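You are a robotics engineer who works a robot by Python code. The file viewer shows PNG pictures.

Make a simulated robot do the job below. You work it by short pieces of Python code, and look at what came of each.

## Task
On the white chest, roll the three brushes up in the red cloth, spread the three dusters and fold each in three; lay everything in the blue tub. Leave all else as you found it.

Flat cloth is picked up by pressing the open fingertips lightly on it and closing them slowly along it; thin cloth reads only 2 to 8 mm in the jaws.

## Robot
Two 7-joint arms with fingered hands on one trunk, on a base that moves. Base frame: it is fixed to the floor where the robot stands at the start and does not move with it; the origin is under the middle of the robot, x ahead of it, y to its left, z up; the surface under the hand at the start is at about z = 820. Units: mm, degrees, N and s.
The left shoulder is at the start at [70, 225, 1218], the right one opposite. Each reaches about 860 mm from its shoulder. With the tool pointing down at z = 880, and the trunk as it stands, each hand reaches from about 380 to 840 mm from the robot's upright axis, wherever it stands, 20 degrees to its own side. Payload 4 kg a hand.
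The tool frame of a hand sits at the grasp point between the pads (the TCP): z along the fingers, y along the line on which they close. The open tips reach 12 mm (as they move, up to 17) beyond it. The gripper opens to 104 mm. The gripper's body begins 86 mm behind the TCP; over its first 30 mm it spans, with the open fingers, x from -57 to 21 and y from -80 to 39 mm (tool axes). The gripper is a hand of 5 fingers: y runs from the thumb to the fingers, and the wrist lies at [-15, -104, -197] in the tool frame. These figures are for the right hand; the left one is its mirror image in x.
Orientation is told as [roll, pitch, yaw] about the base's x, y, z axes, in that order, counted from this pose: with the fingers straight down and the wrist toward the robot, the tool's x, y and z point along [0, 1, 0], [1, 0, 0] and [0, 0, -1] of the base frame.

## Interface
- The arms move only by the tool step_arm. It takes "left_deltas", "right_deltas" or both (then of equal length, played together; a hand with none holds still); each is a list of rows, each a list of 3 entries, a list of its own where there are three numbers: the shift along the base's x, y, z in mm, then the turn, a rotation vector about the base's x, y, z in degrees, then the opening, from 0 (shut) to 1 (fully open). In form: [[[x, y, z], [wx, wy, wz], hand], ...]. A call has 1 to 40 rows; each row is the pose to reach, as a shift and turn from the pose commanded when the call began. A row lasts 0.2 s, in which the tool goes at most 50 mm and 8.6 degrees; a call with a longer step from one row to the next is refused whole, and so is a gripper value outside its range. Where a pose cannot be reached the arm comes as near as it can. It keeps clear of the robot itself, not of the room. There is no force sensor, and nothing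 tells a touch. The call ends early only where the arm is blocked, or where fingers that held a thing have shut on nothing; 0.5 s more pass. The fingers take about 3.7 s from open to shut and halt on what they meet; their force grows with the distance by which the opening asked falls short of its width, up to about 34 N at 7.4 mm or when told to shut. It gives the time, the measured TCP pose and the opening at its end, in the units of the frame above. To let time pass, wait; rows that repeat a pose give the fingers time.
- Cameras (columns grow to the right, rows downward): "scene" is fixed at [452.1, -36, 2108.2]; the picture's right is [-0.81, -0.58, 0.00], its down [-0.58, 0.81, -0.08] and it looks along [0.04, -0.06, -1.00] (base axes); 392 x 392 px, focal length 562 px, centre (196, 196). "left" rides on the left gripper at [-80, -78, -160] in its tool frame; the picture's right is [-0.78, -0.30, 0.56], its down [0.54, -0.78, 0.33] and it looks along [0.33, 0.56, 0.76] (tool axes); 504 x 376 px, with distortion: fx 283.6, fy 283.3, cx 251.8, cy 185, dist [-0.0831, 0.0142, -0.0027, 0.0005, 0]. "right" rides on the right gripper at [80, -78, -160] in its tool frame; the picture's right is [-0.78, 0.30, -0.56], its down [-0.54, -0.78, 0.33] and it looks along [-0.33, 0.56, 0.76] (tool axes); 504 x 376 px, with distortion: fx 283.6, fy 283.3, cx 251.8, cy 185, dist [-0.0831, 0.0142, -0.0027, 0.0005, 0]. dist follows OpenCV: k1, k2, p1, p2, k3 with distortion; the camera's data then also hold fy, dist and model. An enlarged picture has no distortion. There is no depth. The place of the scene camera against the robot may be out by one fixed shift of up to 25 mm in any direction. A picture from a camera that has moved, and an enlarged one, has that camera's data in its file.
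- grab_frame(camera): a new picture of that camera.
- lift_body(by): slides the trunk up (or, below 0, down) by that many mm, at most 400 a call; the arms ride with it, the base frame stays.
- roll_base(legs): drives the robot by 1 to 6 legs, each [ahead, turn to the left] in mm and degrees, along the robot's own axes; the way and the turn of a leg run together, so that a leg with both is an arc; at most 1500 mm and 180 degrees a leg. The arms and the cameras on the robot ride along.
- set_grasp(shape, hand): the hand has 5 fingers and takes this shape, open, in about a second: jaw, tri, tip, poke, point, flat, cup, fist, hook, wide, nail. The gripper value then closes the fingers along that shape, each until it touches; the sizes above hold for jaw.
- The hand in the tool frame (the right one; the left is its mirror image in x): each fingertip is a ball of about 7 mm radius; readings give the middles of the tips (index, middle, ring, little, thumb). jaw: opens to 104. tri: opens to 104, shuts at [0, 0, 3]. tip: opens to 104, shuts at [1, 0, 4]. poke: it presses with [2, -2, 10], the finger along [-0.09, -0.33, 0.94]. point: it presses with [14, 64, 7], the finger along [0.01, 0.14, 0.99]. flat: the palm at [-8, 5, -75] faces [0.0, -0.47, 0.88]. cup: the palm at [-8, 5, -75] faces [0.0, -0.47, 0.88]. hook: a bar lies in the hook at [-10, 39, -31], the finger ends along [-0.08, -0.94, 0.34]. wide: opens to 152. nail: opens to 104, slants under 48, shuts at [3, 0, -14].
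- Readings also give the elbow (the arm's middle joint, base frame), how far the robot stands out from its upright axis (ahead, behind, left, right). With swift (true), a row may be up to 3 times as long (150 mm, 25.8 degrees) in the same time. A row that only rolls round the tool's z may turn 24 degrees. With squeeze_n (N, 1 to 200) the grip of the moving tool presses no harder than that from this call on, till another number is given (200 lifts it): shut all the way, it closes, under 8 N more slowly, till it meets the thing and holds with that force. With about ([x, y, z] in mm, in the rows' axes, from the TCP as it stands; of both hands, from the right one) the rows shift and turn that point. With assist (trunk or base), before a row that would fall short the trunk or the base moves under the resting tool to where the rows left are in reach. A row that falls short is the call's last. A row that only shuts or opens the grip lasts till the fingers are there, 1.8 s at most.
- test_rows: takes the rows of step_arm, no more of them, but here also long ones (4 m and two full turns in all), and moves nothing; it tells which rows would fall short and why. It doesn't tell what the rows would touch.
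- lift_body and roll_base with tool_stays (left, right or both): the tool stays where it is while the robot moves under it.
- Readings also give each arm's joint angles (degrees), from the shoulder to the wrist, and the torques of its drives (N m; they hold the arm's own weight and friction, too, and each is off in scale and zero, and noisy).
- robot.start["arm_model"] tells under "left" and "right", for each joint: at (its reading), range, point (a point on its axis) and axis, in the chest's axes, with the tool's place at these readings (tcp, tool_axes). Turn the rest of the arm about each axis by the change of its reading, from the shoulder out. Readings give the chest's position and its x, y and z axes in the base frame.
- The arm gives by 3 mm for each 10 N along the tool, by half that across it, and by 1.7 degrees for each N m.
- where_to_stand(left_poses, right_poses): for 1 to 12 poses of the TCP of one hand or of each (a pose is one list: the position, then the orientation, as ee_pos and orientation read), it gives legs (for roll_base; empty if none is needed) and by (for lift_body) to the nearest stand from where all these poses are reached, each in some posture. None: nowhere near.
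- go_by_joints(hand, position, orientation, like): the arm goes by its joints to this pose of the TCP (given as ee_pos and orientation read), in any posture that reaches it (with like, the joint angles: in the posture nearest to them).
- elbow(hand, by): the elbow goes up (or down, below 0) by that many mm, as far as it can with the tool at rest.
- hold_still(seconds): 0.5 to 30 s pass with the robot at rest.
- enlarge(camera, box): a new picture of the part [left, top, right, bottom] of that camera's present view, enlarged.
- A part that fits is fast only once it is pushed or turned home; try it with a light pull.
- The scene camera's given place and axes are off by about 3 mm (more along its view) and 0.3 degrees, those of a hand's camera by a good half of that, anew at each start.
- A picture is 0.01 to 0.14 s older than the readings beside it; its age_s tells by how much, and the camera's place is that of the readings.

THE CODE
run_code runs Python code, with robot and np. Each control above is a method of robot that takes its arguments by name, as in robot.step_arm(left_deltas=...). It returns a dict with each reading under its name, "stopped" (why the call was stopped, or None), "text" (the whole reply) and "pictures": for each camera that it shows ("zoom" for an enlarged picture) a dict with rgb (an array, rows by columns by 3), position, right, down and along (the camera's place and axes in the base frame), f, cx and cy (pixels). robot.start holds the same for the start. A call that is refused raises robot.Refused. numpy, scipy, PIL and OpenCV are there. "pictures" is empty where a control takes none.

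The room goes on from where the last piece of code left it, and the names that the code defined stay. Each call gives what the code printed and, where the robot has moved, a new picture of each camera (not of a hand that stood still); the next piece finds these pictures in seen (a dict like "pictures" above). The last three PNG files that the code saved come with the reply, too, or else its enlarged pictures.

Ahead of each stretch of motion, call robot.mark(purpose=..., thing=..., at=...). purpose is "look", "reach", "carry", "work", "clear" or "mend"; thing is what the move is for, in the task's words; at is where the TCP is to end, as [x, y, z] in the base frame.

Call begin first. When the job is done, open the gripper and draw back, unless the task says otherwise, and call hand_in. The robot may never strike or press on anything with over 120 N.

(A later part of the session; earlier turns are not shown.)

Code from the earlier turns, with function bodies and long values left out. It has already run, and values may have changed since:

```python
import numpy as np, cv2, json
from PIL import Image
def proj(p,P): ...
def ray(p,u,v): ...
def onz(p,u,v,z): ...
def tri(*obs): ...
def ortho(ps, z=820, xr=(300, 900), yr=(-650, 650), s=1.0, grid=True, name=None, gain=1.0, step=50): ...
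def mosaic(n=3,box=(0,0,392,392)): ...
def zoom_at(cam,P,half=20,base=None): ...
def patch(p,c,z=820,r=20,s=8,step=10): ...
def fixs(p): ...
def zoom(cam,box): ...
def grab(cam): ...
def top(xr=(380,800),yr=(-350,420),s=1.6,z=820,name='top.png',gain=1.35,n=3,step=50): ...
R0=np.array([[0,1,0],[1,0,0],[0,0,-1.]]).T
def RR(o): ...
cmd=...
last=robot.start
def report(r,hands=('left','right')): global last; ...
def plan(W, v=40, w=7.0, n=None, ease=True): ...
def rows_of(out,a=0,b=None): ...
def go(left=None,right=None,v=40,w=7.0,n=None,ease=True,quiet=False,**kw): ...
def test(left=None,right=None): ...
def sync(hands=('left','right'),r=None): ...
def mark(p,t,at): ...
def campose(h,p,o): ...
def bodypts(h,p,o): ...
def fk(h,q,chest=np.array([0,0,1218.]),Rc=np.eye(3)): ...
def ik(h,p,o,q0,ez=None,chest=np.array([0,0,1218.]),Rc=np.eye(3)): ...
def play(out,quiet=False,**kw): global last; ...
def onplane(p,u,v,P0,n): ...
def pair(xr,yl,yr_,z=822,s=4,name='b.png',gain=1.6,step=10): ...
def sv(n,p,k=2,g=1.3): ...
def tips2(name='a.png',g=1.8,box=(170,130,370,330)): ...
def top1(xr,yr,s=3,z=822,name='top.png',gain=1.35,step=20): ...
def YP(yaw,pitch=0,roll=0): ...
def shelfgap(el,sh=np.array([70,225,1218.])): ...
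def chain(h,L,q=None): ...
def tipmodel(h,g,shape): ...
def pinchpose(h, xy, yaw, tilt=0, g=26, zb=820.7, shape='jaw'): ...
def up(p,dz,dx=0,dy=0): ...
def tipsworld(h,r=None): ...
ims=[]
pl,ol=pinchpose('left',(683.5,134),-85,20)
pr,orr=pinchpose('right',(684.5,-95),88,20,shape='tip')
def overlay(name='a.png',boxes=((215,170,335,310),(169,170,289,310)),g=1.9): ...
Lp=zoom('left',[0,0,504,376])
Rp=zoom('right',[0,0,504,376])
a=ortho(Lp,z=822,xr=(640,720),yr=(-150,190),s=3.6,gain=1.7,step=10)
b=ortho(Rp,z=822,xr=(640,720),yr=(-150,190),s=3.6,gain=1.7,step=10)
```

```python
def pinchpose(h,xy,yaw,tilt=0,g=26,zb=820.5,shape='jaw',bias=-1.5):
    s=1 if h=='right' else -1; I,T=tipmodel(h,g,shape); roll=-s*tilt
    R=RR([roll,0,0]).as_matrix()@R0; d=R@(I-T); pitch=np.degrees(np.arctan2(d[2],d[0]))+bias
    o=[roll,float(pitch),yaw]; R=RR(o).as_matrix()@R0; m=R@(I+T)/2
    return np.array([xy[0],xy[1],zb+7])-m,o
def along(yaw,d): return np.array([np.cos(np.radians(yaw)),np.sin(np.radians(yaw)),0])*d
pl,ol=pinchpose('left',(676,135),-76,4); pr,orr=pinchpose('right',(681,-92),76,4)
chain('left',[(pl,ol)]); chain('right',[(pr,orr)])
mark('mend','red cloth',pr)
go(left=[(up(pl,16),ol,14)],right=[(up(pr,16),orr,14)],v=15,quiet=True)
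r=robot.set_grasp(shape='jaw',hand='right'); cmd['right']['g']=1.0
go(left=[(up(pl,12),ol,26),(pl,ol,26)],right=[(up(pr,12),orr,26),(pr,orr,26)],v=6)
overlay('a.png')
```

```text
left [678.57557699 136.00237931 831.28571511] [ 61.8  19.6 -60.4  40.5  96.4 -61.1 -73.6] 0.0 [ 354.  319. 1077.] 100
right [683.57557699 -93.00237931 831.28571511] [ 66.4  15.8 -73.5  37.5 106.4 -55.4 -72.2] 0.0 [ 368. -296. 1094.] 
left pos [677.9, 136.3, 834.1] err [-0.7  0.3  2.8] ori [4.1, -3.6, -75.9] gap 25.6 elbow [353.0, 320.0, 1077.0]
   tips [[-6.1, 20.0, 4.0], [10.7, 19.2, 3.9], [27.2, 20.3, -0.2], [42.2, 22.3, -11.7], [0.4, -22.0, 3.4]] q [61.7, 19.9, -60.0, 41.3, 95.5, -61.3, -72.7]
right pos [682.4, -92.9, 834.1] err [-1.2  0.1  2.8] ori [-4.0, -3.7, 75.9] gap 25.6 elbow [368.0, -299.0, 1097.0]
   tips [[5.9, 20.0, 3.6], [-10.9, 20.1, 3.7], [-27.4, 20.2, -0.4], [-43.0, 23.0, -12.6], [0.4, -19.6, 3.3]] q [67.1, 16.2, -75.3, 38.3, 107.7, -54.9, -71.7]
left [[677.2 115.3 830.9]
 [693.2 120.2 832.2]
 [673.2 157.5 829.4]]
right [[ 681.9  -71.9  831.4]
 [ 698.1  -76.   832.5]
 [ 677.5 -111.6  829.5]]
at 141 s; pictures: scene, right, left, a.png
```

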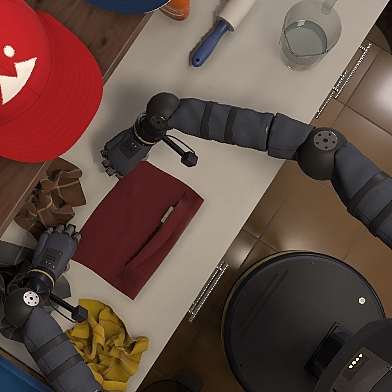

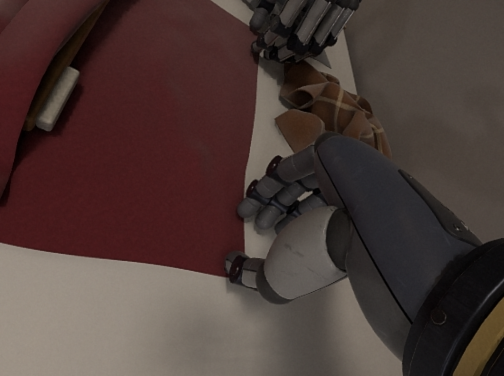

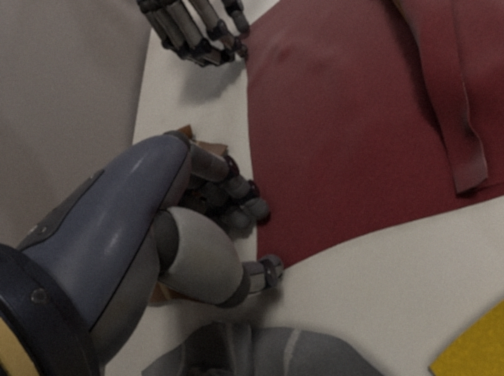

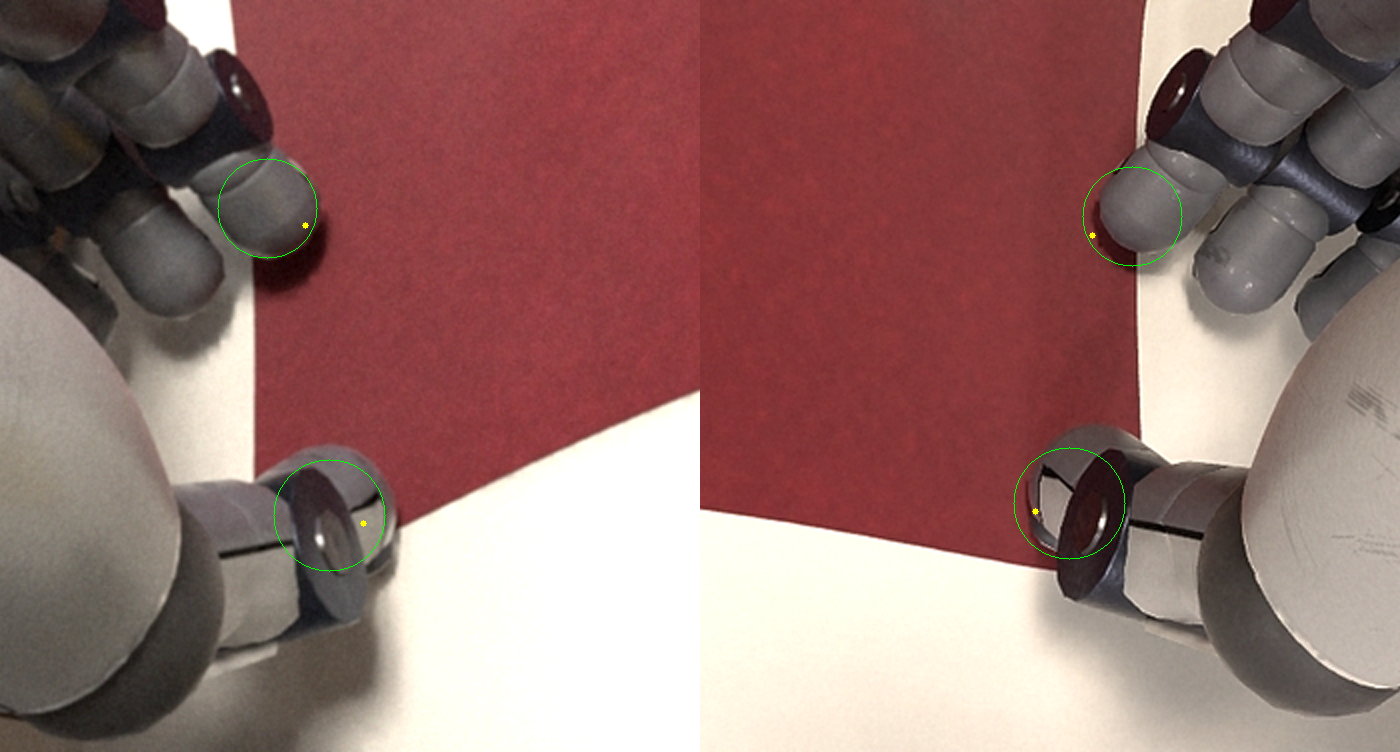

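```python
ol=[4,-1.6,-76]; orr=[-4,-1.4,76]
mark('work','red cloth',pr+along(76,13))
go(left=[(up(pl,-0.3),ol,26),(up(pl,-0.3)+along(-76,14),[4,-2.5,-76],0)],right=[(up(pr,-0.3),orr,26),(up(pr,-0.3)+along(76,14),[-4,-2.5,76],0)],n=10,ease=False,squeeze_n=12)
overlay('a.png')
```

```text
left pos [681.3, 122.5, 832.2] err [-0.7  0.1  1.2] ori [4.2, -2.4, -75.9] gap 9.7 elbow [358.0, 309.0, 1079.0]
   tips [[-6.0, 10.7, 3.0], [10.4, 8.8, 3.1], [27.8, 7.1, 1.1], [43.1, 9.2, -11.7], [-0.8, -4.1, -0.6]] q [62.4, 17.8, -60.7, 40.0, 93.9, -60.8, -71.4]
right pos [685.9, -79.6, 832.6] err [-1.1 -0.2  1.6] ori [-4.2, -2.7, 75.9] gap 2.0 elbow [372.0, -285.0, 1099.0]
   tips [[6.1, 8.8, 4.1], [-11.1, 8.7, 4.1], [-27.4, 4.0, -0.3], [-42.5, 6.6, -12.2], [-0.4, -5.7, 1.6]] q [67.6, 13.7, -75.7, 36.2, 106.3, -54.7, -70.7]
left [[678.3 110.6 829.2]
 [693.7 116.5 830.2]
 [679.5 126.3 832.6]]
right [[682.5 -69.5 828.5]
 [699.1 -73.8 829.7]
 [685.  -85.2 830.8]]
at 144 s; pictures: scene, right, left, a.png
```

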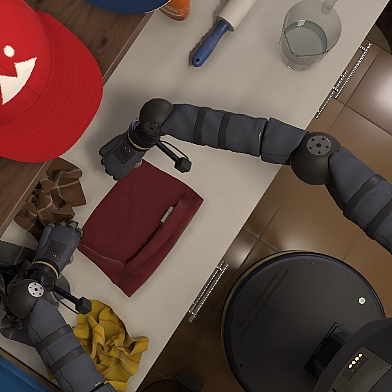

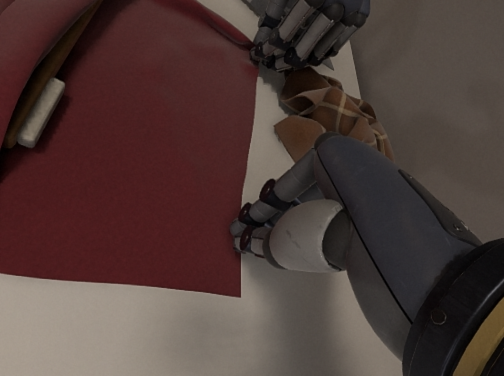

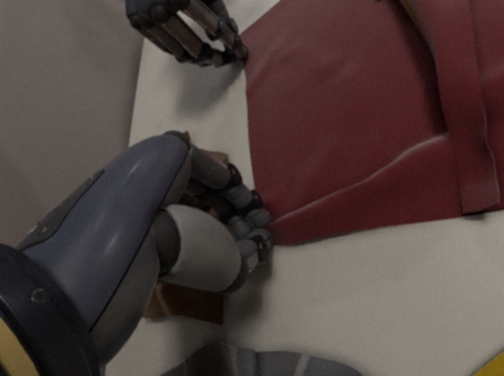

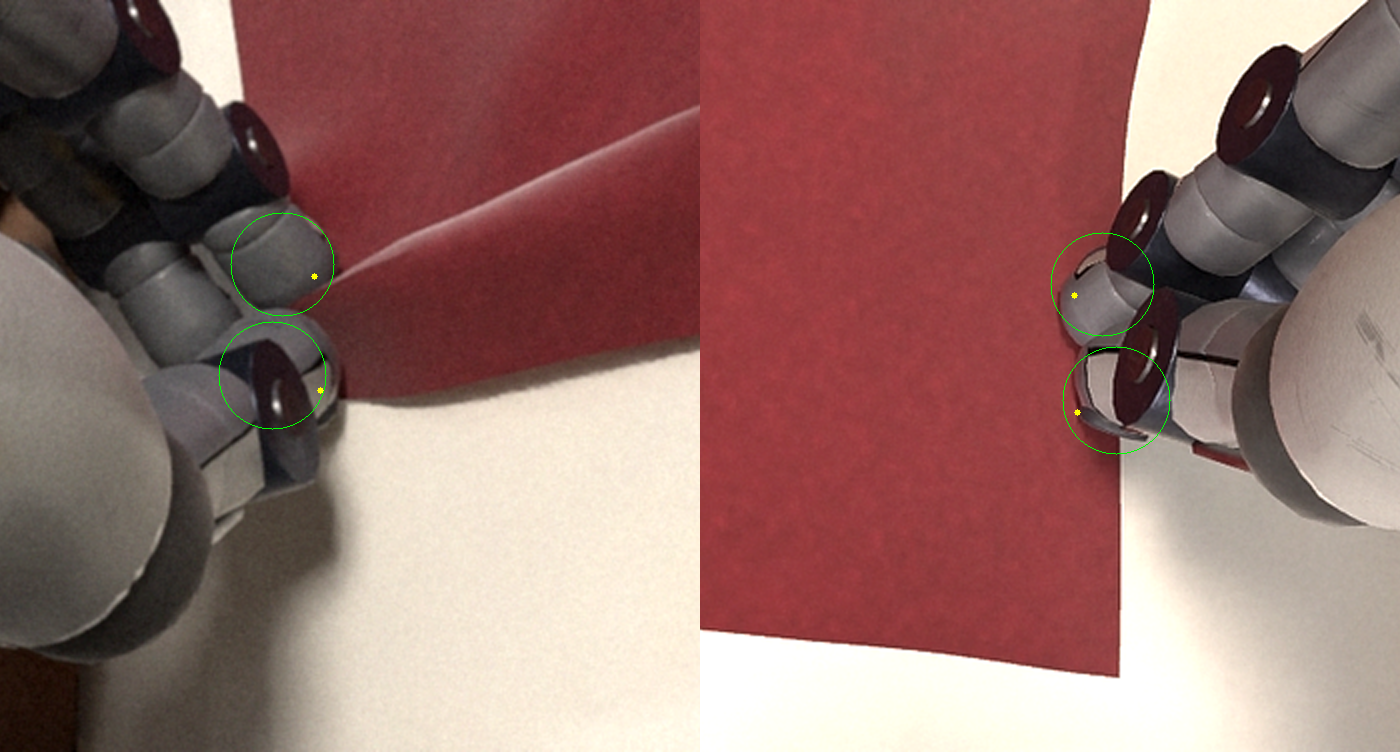

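```python
pr,orr=pinchpose('right',(680,-91),76,2,g=28,zb=820,bias=-1.3); print(pr,orr)
mark('mend','red cloth',pr)
go(right=[(up(cmd['right']['p'],9),None,8),(up(pr,9),orr,28),(pr,orr,28)],v=6)
go(right=[(up(pr,-0.5)+along(76,14),[-2,-8,76],0)],n=10,ease=False,squeeze_n=12)
overlay('a.png')
```

```text
[682.71328551 -91.99141484 830.69122992] [-2, -3.1850815574193394, 76]
right pos [682.5, -92.3, 833.9] err [-0.2 -0.3  3.2] ori [-2.3, -3.2, 75.7] gap 27.4 elbow [371.0, -289.0, 1098.0]
   tips [[6.3, 21.4, 4.4], [-11.0, 21.1, 4.3], [-27.3, 20.6, 0.1], [-42.3, 24.0, -11.7], [0.2, -21.2, 2.8]] q [67.3, 14.4, -74.0, 34.8, 107.2, -57.3, -72.2]
right pos [685.3, -77.5, 831.5] err [-0.8  0.9  1.3] ori [-2.2, -8.3, 76.1] gap 4.0 elbow [369.0, -281.0, 1090.0]
   tips [[6.2, 10.0, 3.7], [-11.9, 7.5, 3.3], [-27.6, 6.1, -0.2], [-42.2, 8.6, -11.4], [-0.7, -2.2, 1.0]] q [65.6, 12.9, -70.1, 32.0, 110.2, -57.0, -77.6]
left [[678.3 110.9 829.1]
 [693.7 116.8 830.1]
 [679.5 126.6 832.5]]
right [[681.9 -65.9 829. ]
 [698.8 -72.8 829.8]
 [685.5 -79.7 830.2]]
at 149 s; pictures: scene, right, a.png
```

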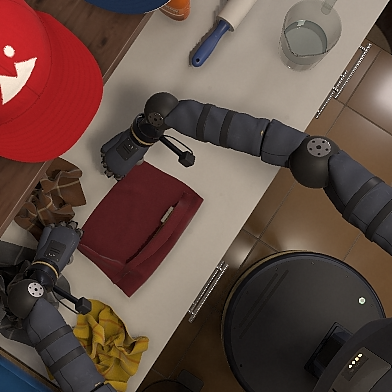

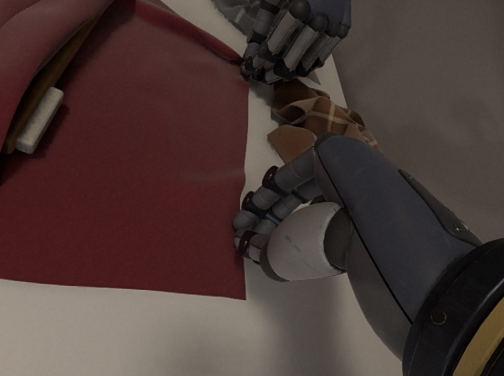

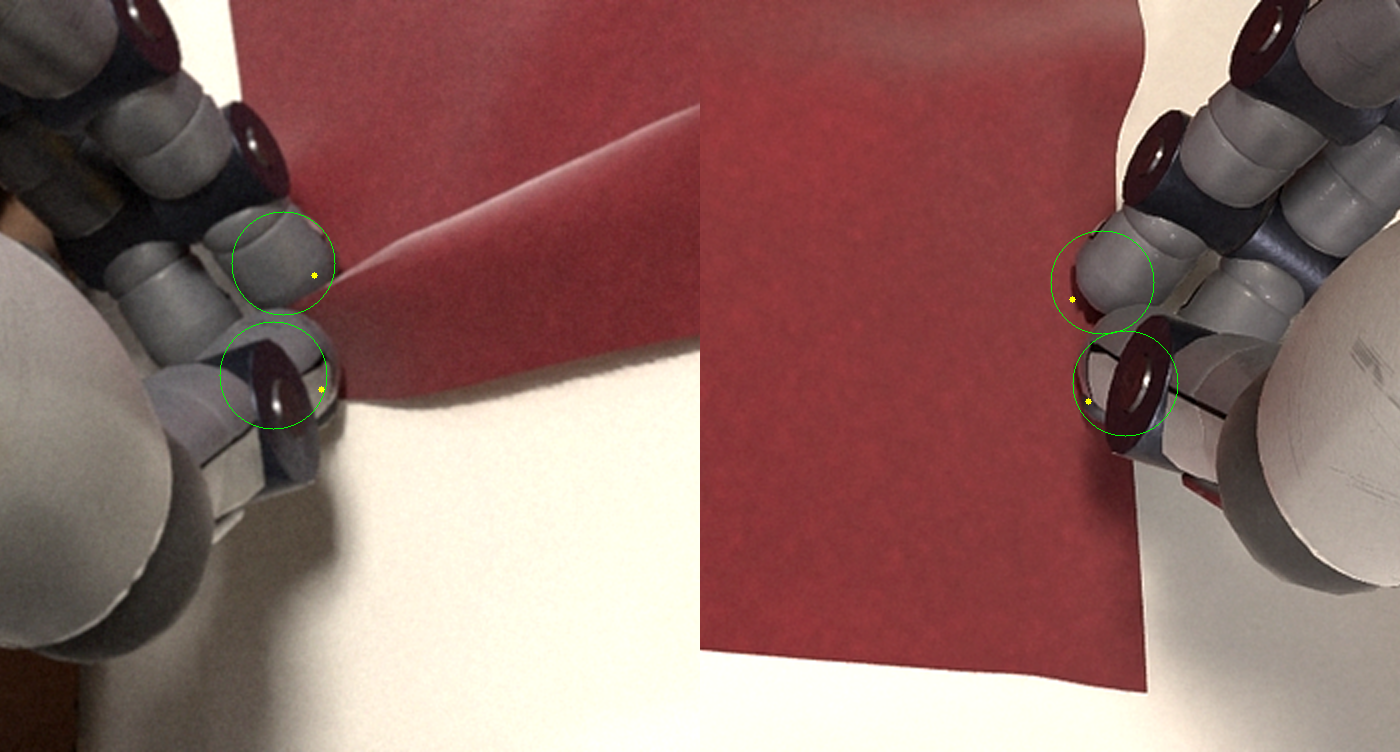

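```python
Lp=grab('left'); u,v=proj(Lp,tipsworld('right')[4]); print(u,v)
sv('a.png',zoom('left',[u-55,max(0,v-55),u+45,v+20]),k=2,g=2.0)
sv('b.png',zoom('right',[205,200,305,310]),k=2,g=2.0)
top1((480,740),(-170,210),s=3,z=824,name='c.png',step=20);
```

```text
237.72403828595998 50.87017282438046
at 149 s; pictures: a.png, b.png, c.png
```

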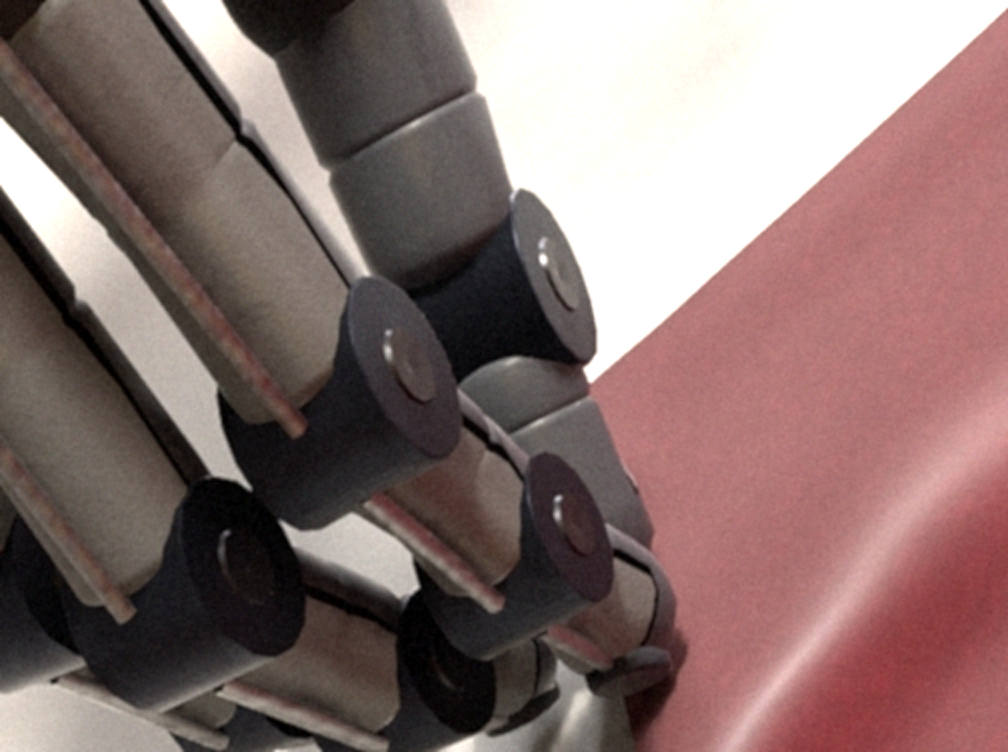

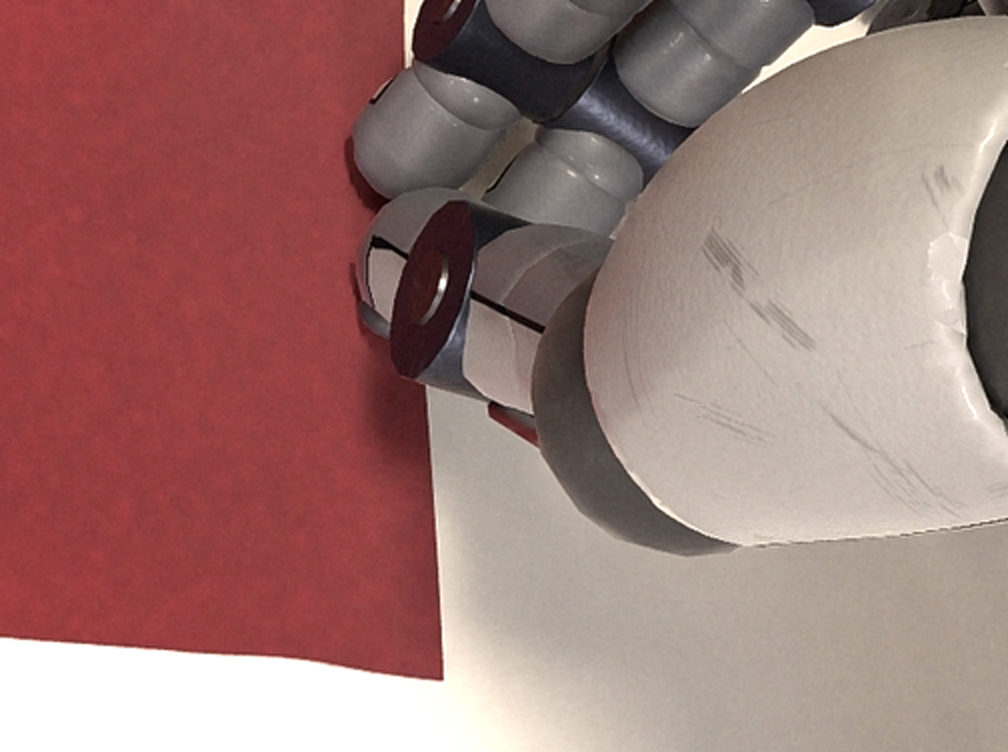

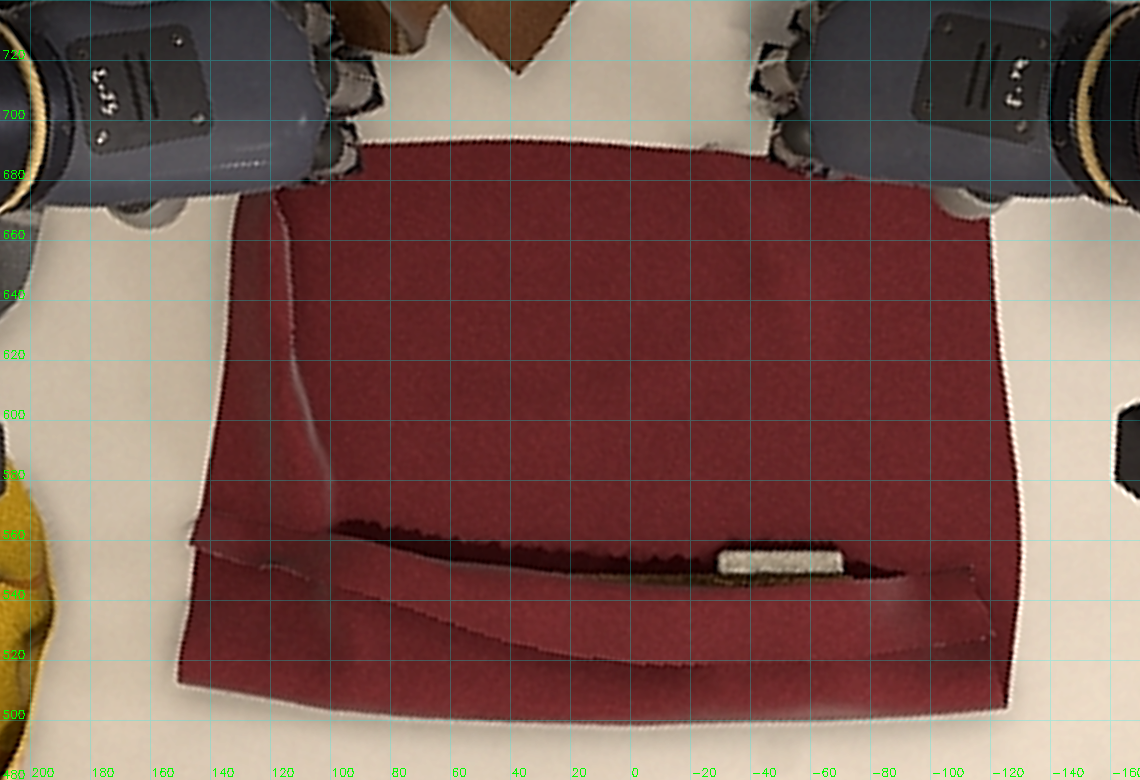

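```python
pr,orr=pinchpose('right',(683,-99),80,0,g=28,zb=821.3,bias=-0.2); print(pr,orr)
mark('mend','red cloth',pr)
go(right=[(up(cmd['right']['p'],9),None,8),(up(pr,9),orr,28),(pr,orr,28)],v=6)
overlay('b.png')
go(right=[(up(pr,-0.5)+along(80,10),[0,-2.5,80],0)],n=12,ease=False,squeeze_n=12)
overlay('a.png')
```

```text
[685.91736569 -99.73110847 831.8950602 ] [0, -1.8060029892822493, 80]
right pos [685.2, -99.4, 833.2] err [-0.7  0.3  1.3] ori [0.1, -2.0, 79.9] gap 26.5 elbow [384.0, -229.0, 1116.0]
   tips [[5.9, 20.9, 3.2], [-11.2, 21.3, 4.7], [-27.4, 21.9, 0.0], [-42.8, 23.1, -12.1], [0.2, -22.1, 3.2]] q [70.8, 3.9, -70.5, 11.3, 109.1, -67.6, -86.6]
left [[678.3 110.9 829.1]
 [693.7 116.8 830.1]
 [679.5 126.6 832.5]]
right [[ 683.1  -77.7  830.7]
 [ 700.   -80.2  829.2]
 [ 681.1 -121.   829.2]]
right pos [685.9, -89.8, 832.4] err [-1.8  0.1  1. ] ori [0.0, -2.6, 79.7] gap 3.4 elbow [384.0, -218.0, 1118.0]
   tips [[6.1, 8.7, 3.4], [-10.7, 5.9, 1.9], [-28.1, 4.3, -0.4], [-42.6, 5.2, -12.2], [-0.1, -0.6, -0.4]] q [70.4, 1.7, -62.6, 8.5, 102.3, -67.7, -87.8]
left [[678.6 111.2 828.9]
 [693.9 117.1 830. ]
 [679.7 126.9 832.3]]
right [[681.5 -80.  829.4]
 [697.5 -85.8 830.8]
 [685.9 -90.4 832.8]]
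at 154 s; pictures: scene, right, b.png, a.png
```

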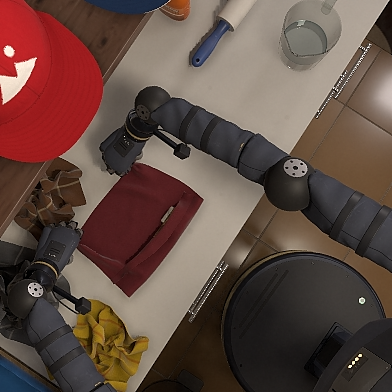

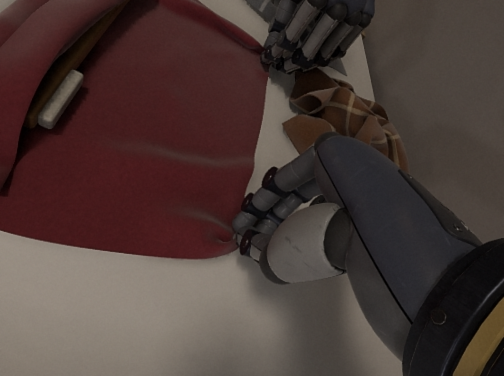

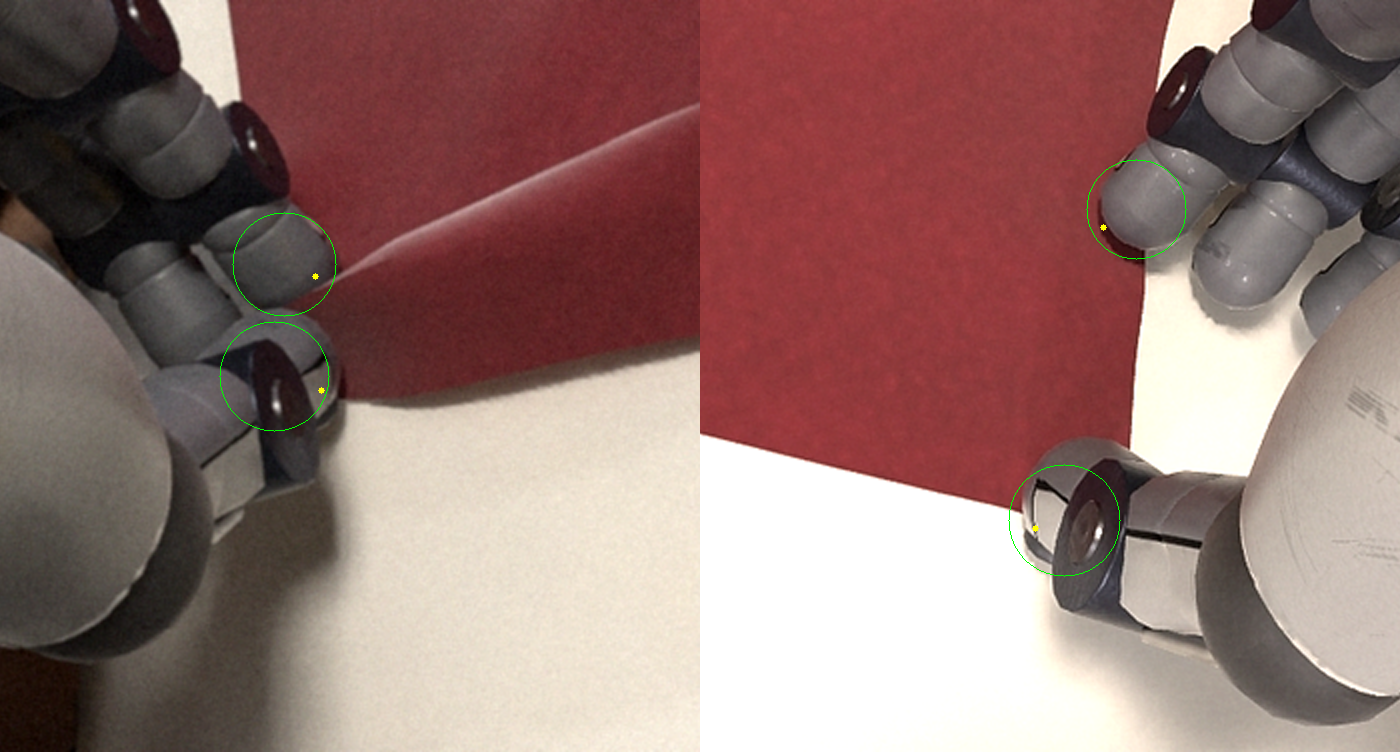

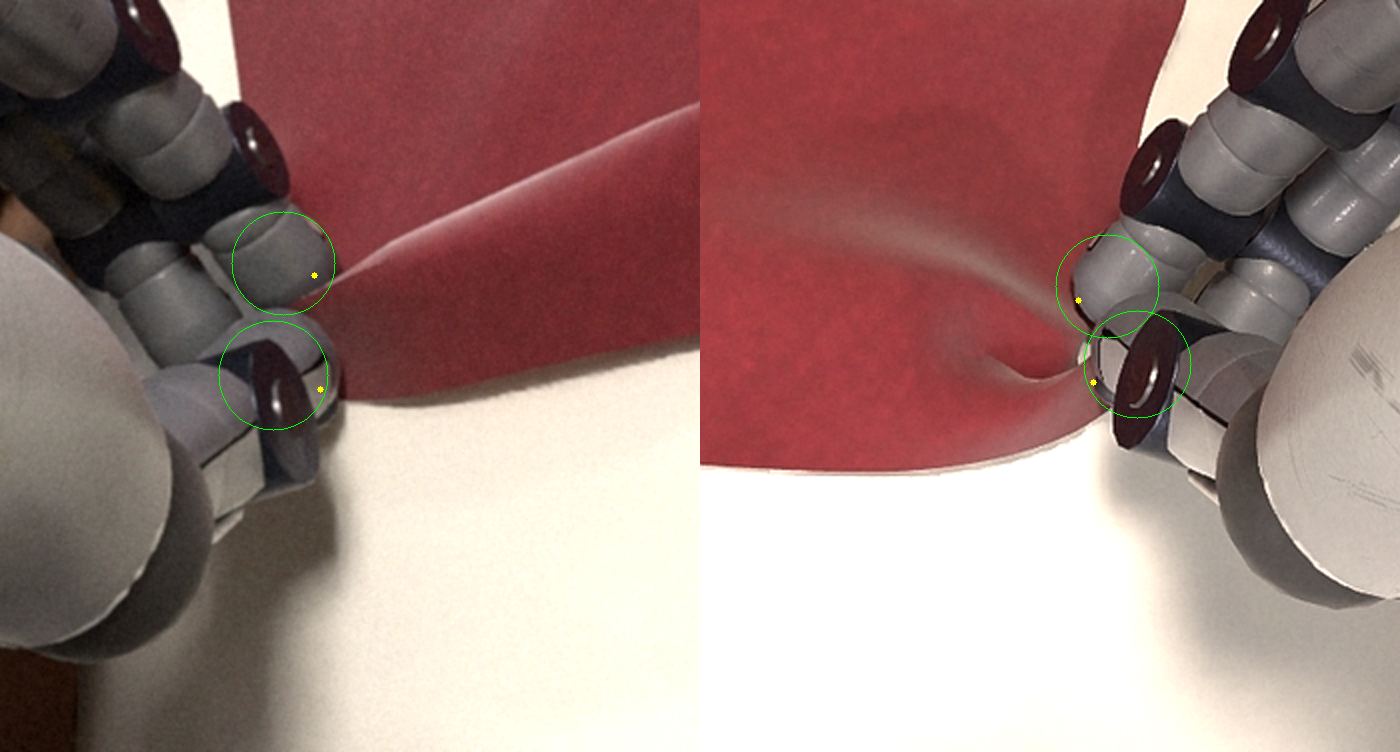

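```python
mark('work','red cloth',[560,130,932])
go(left=[([668,126,860],[6,-2,-78],None),([620,130,915],[12,-2,-80],None),([560,131,935],[18,-2,-80],None)],right=[([672,-94,860],[-4,-2,80],None),([622,-97,915],[-12,-2,80],None),([560,-98,935],[-18,-2,80],None)],v=[10,18,18])
top1((400,720),(-190,220),s=2.6,z=840,name='a.png');
```

```text
['stopped in row 5 (right hand): the held thing left the tool; the commanded pose is now the measured one']
left pos [661.8, 126.5, 869.1] err [101.8  -4.5 -65.9] ori [7.1, -2.1, -78.1] gap 9.7 elbow [342.0, 353.0, 1082.0]
   tips [[-6.0, 10.7, 3.0], [10.4, 8.8, 3.1], [28.0, 5.4, 0.0], [43.1, 9.2, -11.7], [-0.4, -3.3, 0.3]] q [61.5, 25.9, -61.4, 57.7, 90.8, -60.9, -63.0]
right pos [665.6, -94.6, 869.5] err [105.6   3.4 -65.5] ori [-5.5, -2.0, 80.1] gap 0.0 elbow [358.0, -327.0, 1095.1]
   tips [[5.6, 5.7, 5.0], [-11.7, 3.8, 4.3], [-27.8, 3.3, 1.6], [-41.8, 4.8, -12.0], [-0.2, -3.4, 3.1]] q [65.3, 21.2, -67.1, 51.9, 95.6, -60.5, -64.6]
Traceback (most recent call last):
  File "code49", line 3, in <module>
    go(left=[([668,126,860],[6,-2,-78],None),([620,130,915],[12,-2,-80],None),([560,131,935],[18,-2,-80],None)],right=[([672,-94,860],[-4,-2,80],None),([622,-97,915],[-12,-2,80],None),([560,-98,935],[-18,-2,80],None)],v=[10,18,18])
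    ~~^^^^^^^^^^^^^^^^^^^^^^^^^^^^^^^^^^^^^^^^^^^^^^^^^^^^^^^^^^^^^^^^^^^^^^^^^^^^^^^^^^^^^^^^^^^^^^^^^^^^^^^^^^^^^^^^^^^^^^^^^^^^^^^^^^^^^^^^^^^^^^^^^^^^^^^^^^^^^^^^^^^^^^^^^^^^^^^^^^^^^^^^^^^^^^^^^^^^^^^^^^^^^^^^^^^^^^^^^^^^^^^^^
  File "code6", line 75, in go
    return play(plan(W,v,w,n,ease),quiet,**kw)
  File "code21", line 11, in play
    r2=dict(r); r2['stopped']=None; report(r2,list(out)); sync(list(out),r); raise RuntimeError('stopped')
                                                                             ^^^^^^^^^^^^^^^^^^^^^^^^^^^^^
RuntimeError: stopped
at 156 s; pictures: scene, right, left
```

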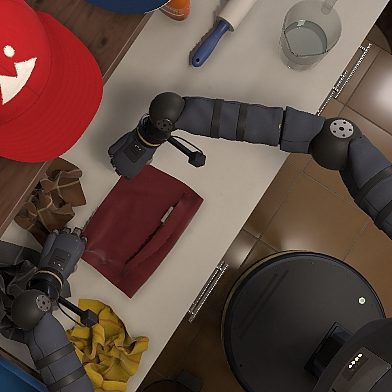

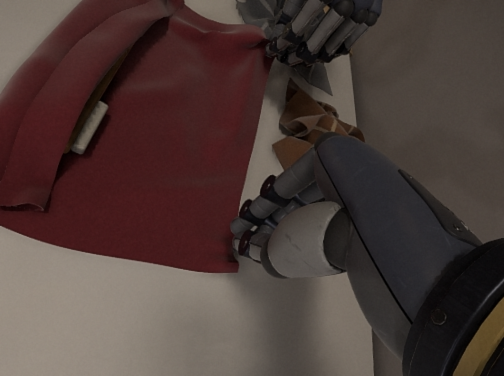

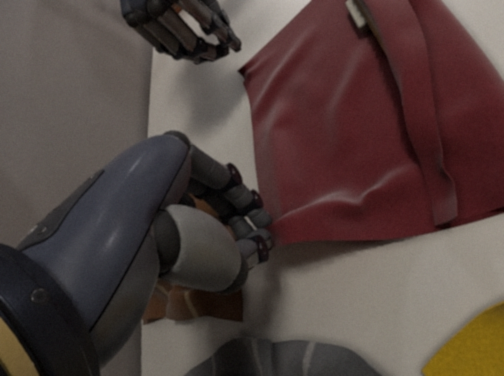

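```python
Rp=zoom('right',[100,130,340,330]); Lp=zoom('left',[190,20,370,160])
a=ortho(Rp,z=822,xr=(600,730),yr=(-160,-20),s=5,gain=1.8,step=10); b=ortho(Lp,z=822,xr=(600,730),yr=(-160,-20),s=5,gain=1.8,step=10)
Image.fromarray(np.hstack([a,b])).save('a.png'); sv('b.png',Lp,k=2,g=1.7)
```

```text
at 158 s; pictures: a.png, b.png
```

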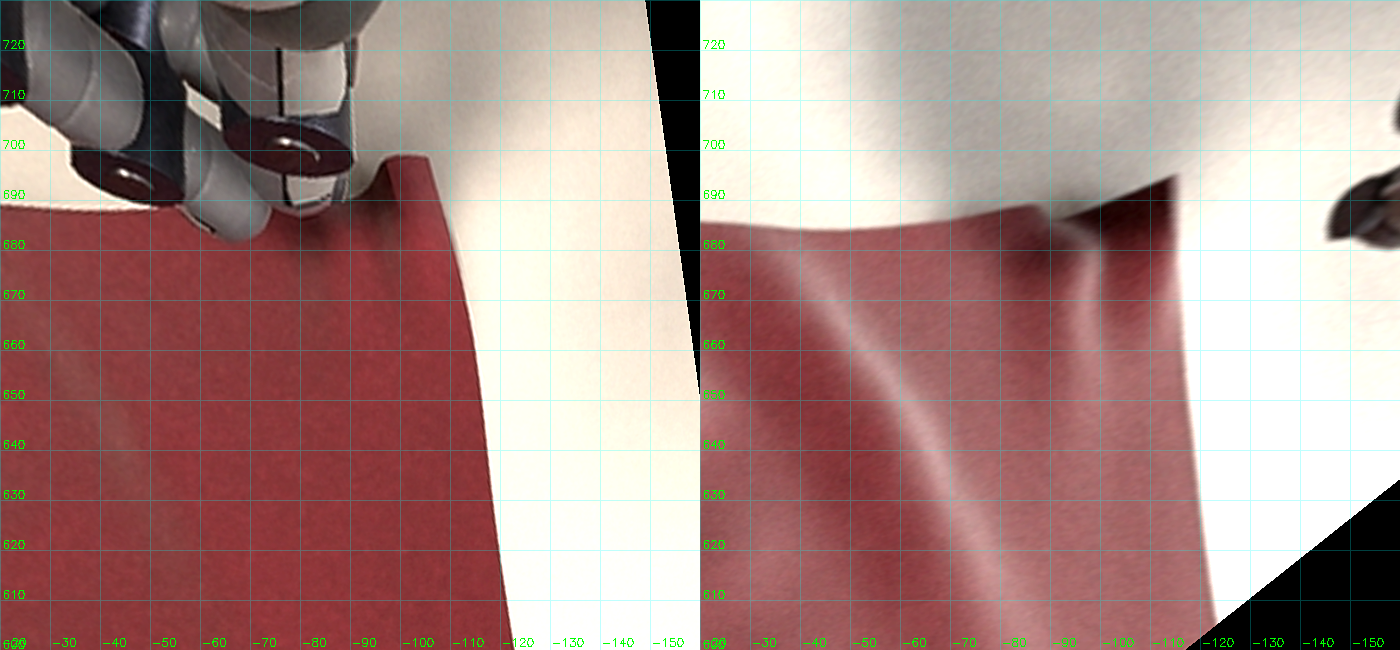

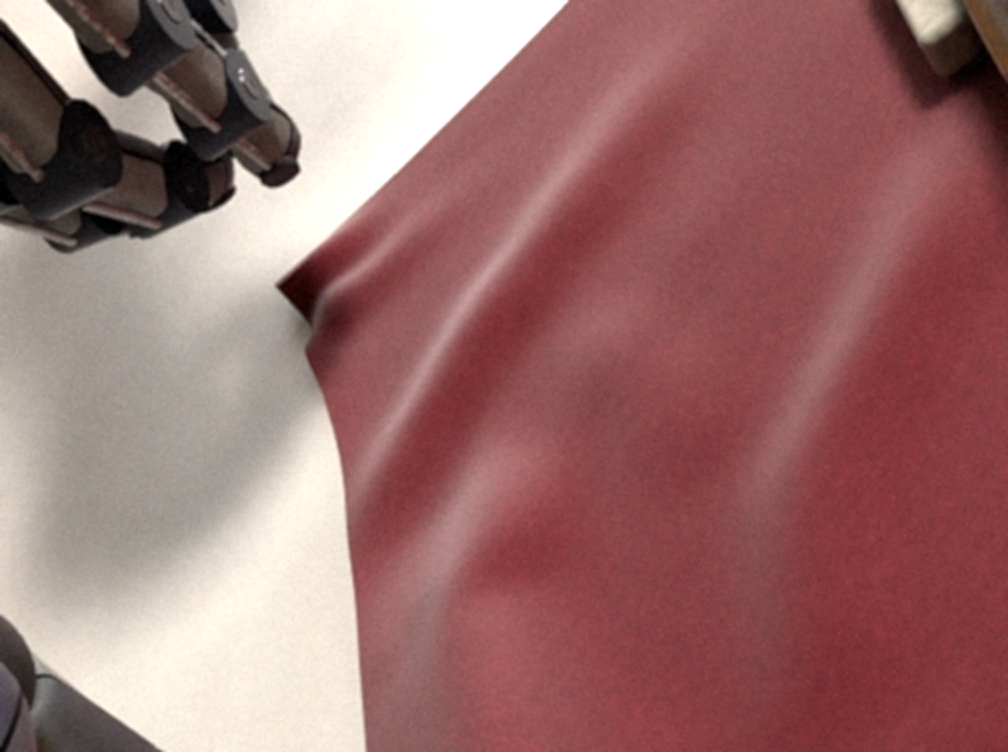

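```python
pr,orr=pinchpose('right',(671,-85),82,5,g=42,zb=820.8,bias=0.7); print(pr,orr)
mark('mend','red cloth',pr)
go(right=[(up(pr,12),orr,42),(pr,orr,42)],v=6)
overlay('b.png')
go(right=[(up(pr,-0.3)+along(82,8),[orr[0],orr[1]-1.5,82],0)],n=14,ease=False,squeeze_n=12)
overlay('a.png')
```

```text
[673.62522444 -85.53995697 831.64534044] [-5, -1.0328383654177813, 82]
right pos [673.0, -85.8, 833.0] err [-0.6 -0.3  1.4] ori [-4.8, -1.0, 82.1] gap 42.1 elbow [366.0, -287.0, 1087.0]
   tips [[6.0, 27.4, 3.6], [-10.7, 27.7, 4.3], [-26.9, 28.3, 0.7], [-43.4, 30.3, -12.3], [0.1, -29.0, 2.7]] q [64.6, 13.9, -66.0, 38.2, 96.4, -61.4, -74.2]
left [[658.1 114.6 866.6]
 [673.6 119.9 868.4]
 [659.5 130.  869.5]]
right [[ 671.2  -57.8  829.4]
 [ 687.7  -59.8  830.1]
 [ 669.1 -114.5  829.8]]
right pos [674.2, -77.7, 831.8] err [-0.5 -0.1  0.5] ori [-4.9, -2.3, 82.1] gap 10.4 elbow [366.0, -282.0, 1085.0]
   tips [[5.4, 10.1, 2.9], [-11.1, 9.4, 2.3], [-26.7, 8.5, 1.5], [-43.1, 10.4, -12.0], [0.3, -2.0, -1.6]] q [64.2, 13.0, -65.0, 37.2, 96.9, -60.9, -75.2]
left [[658.2 114.6 866.4]
 [673.7 119.9 868.2]
 [659.8 129.2 870.2]]
right [[670.5 -66.9 828.9]
 [686.6 -69.9 830.8]
 [673.5 -79.7 833.3]]
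at 165 s; pictures: scene, right, b.png, a.png
```

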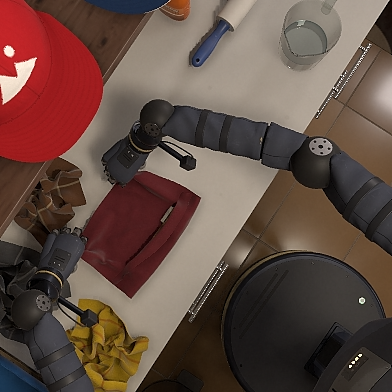

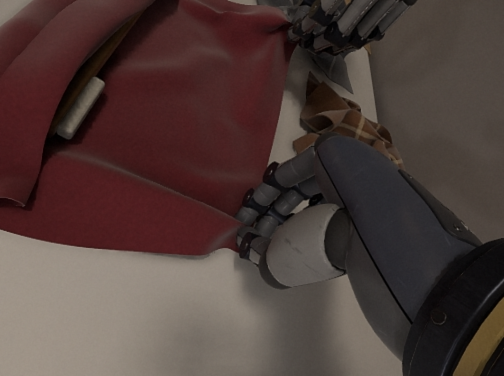

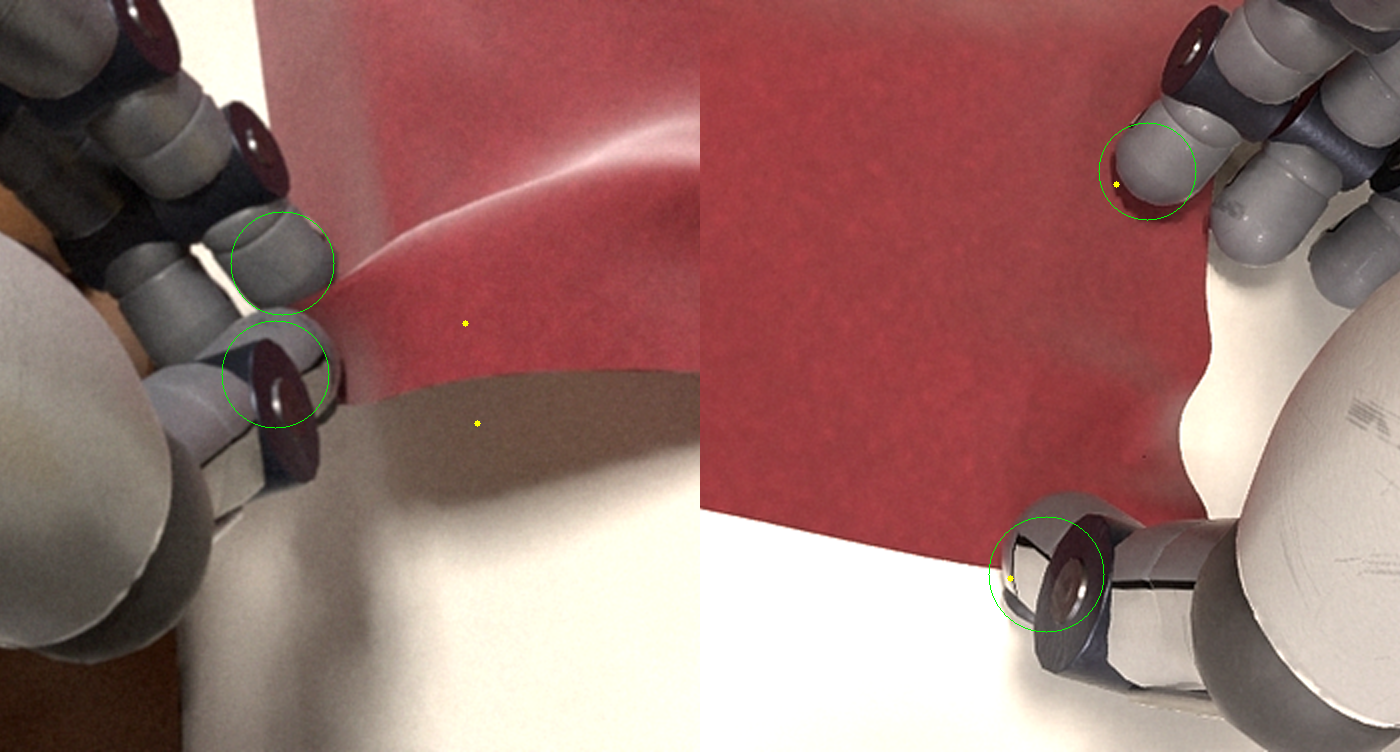

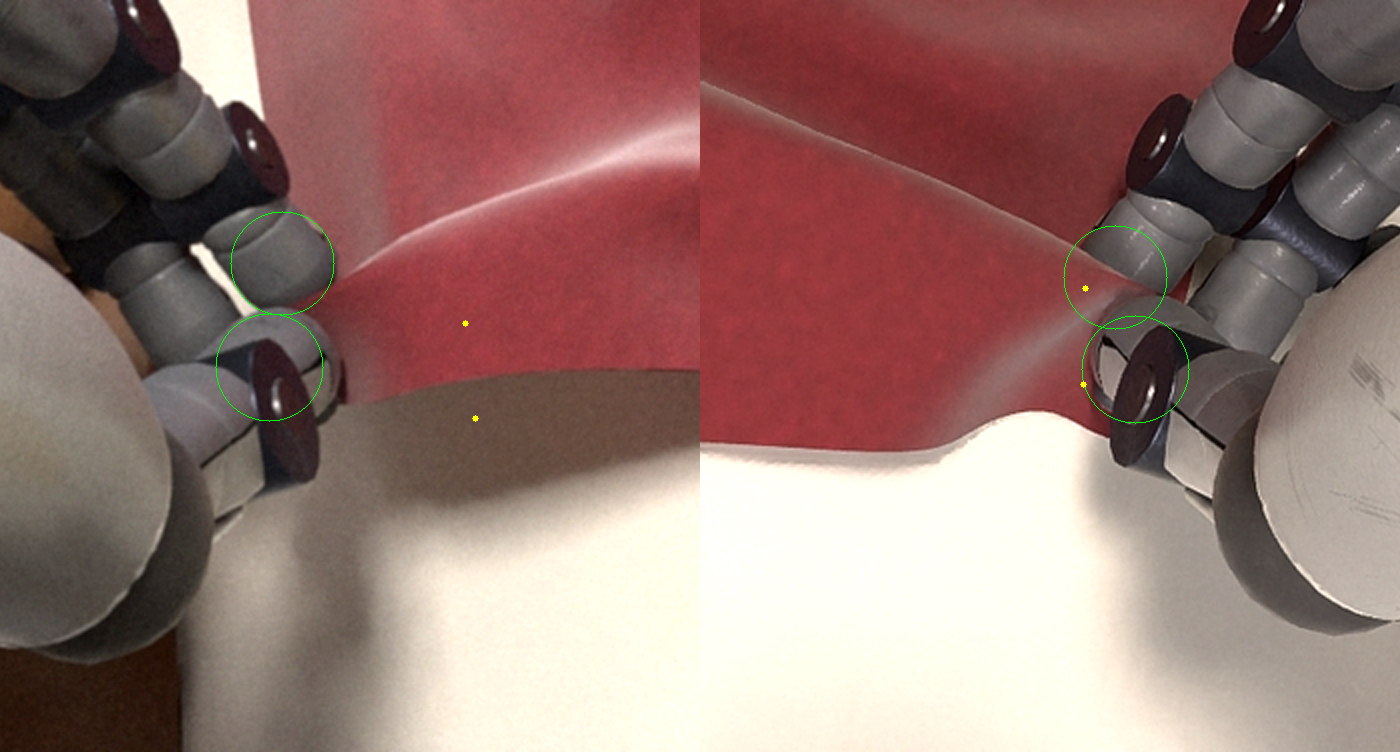

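```python
mark('work','red cloth',[550,124,928])
go(left=[([655,125,878],[8,-2,-78],None),([612,124,915],[13,-2,-80],None),([550,124,932],[18,-2,-80],None)],right=[([655,-79,868],[-8,-2,82],None),([612,-80,908],[-13,-2,81],None),([552,-80,924],[-18,-2,80],None)],v=[10,18,18])
top1((400,720),(-190,220),s=2.6,z=840,name='a.png');
```

```text
left pos [549.3, 123.8, 932.8] err [-0.7 -0.2  0.8] ori [17.7, -2.0, -79.9] gap 9.7 elbow [274.0, 451.0, 1092.0]
   tips [[-6.0, 10.7, 3.0], [10.4, 8.8, 3.1], [28.0, 5.4, 0.0], [43.1, 9.2, -11.7], [-0.9, -3.0, -0.7]] q [55.5, 46.4, -61.9, 104.0, 74.7, -55.1, -36.8]
right pos [550.8, -80.2, 924.7] err [-1.2 -0.2  0.7] ori [-17.8, -1.8, 79.9] gap 5.8 elbow [302.0, -431.0, 1105.0]
   tips [[5.9, 11.2, 4.1], [-10.1, 8.9, 3.5], [-27.7, 5.7, 1.2], [-43.8, 8.2, -12.1], [-0.6, -1.2, -0.6]] q [62.3, 41.7, -72.3, 102.6, 71.1, -50.8, -29.0]
at 169 s; pictures: scene, right, left, a.png
```

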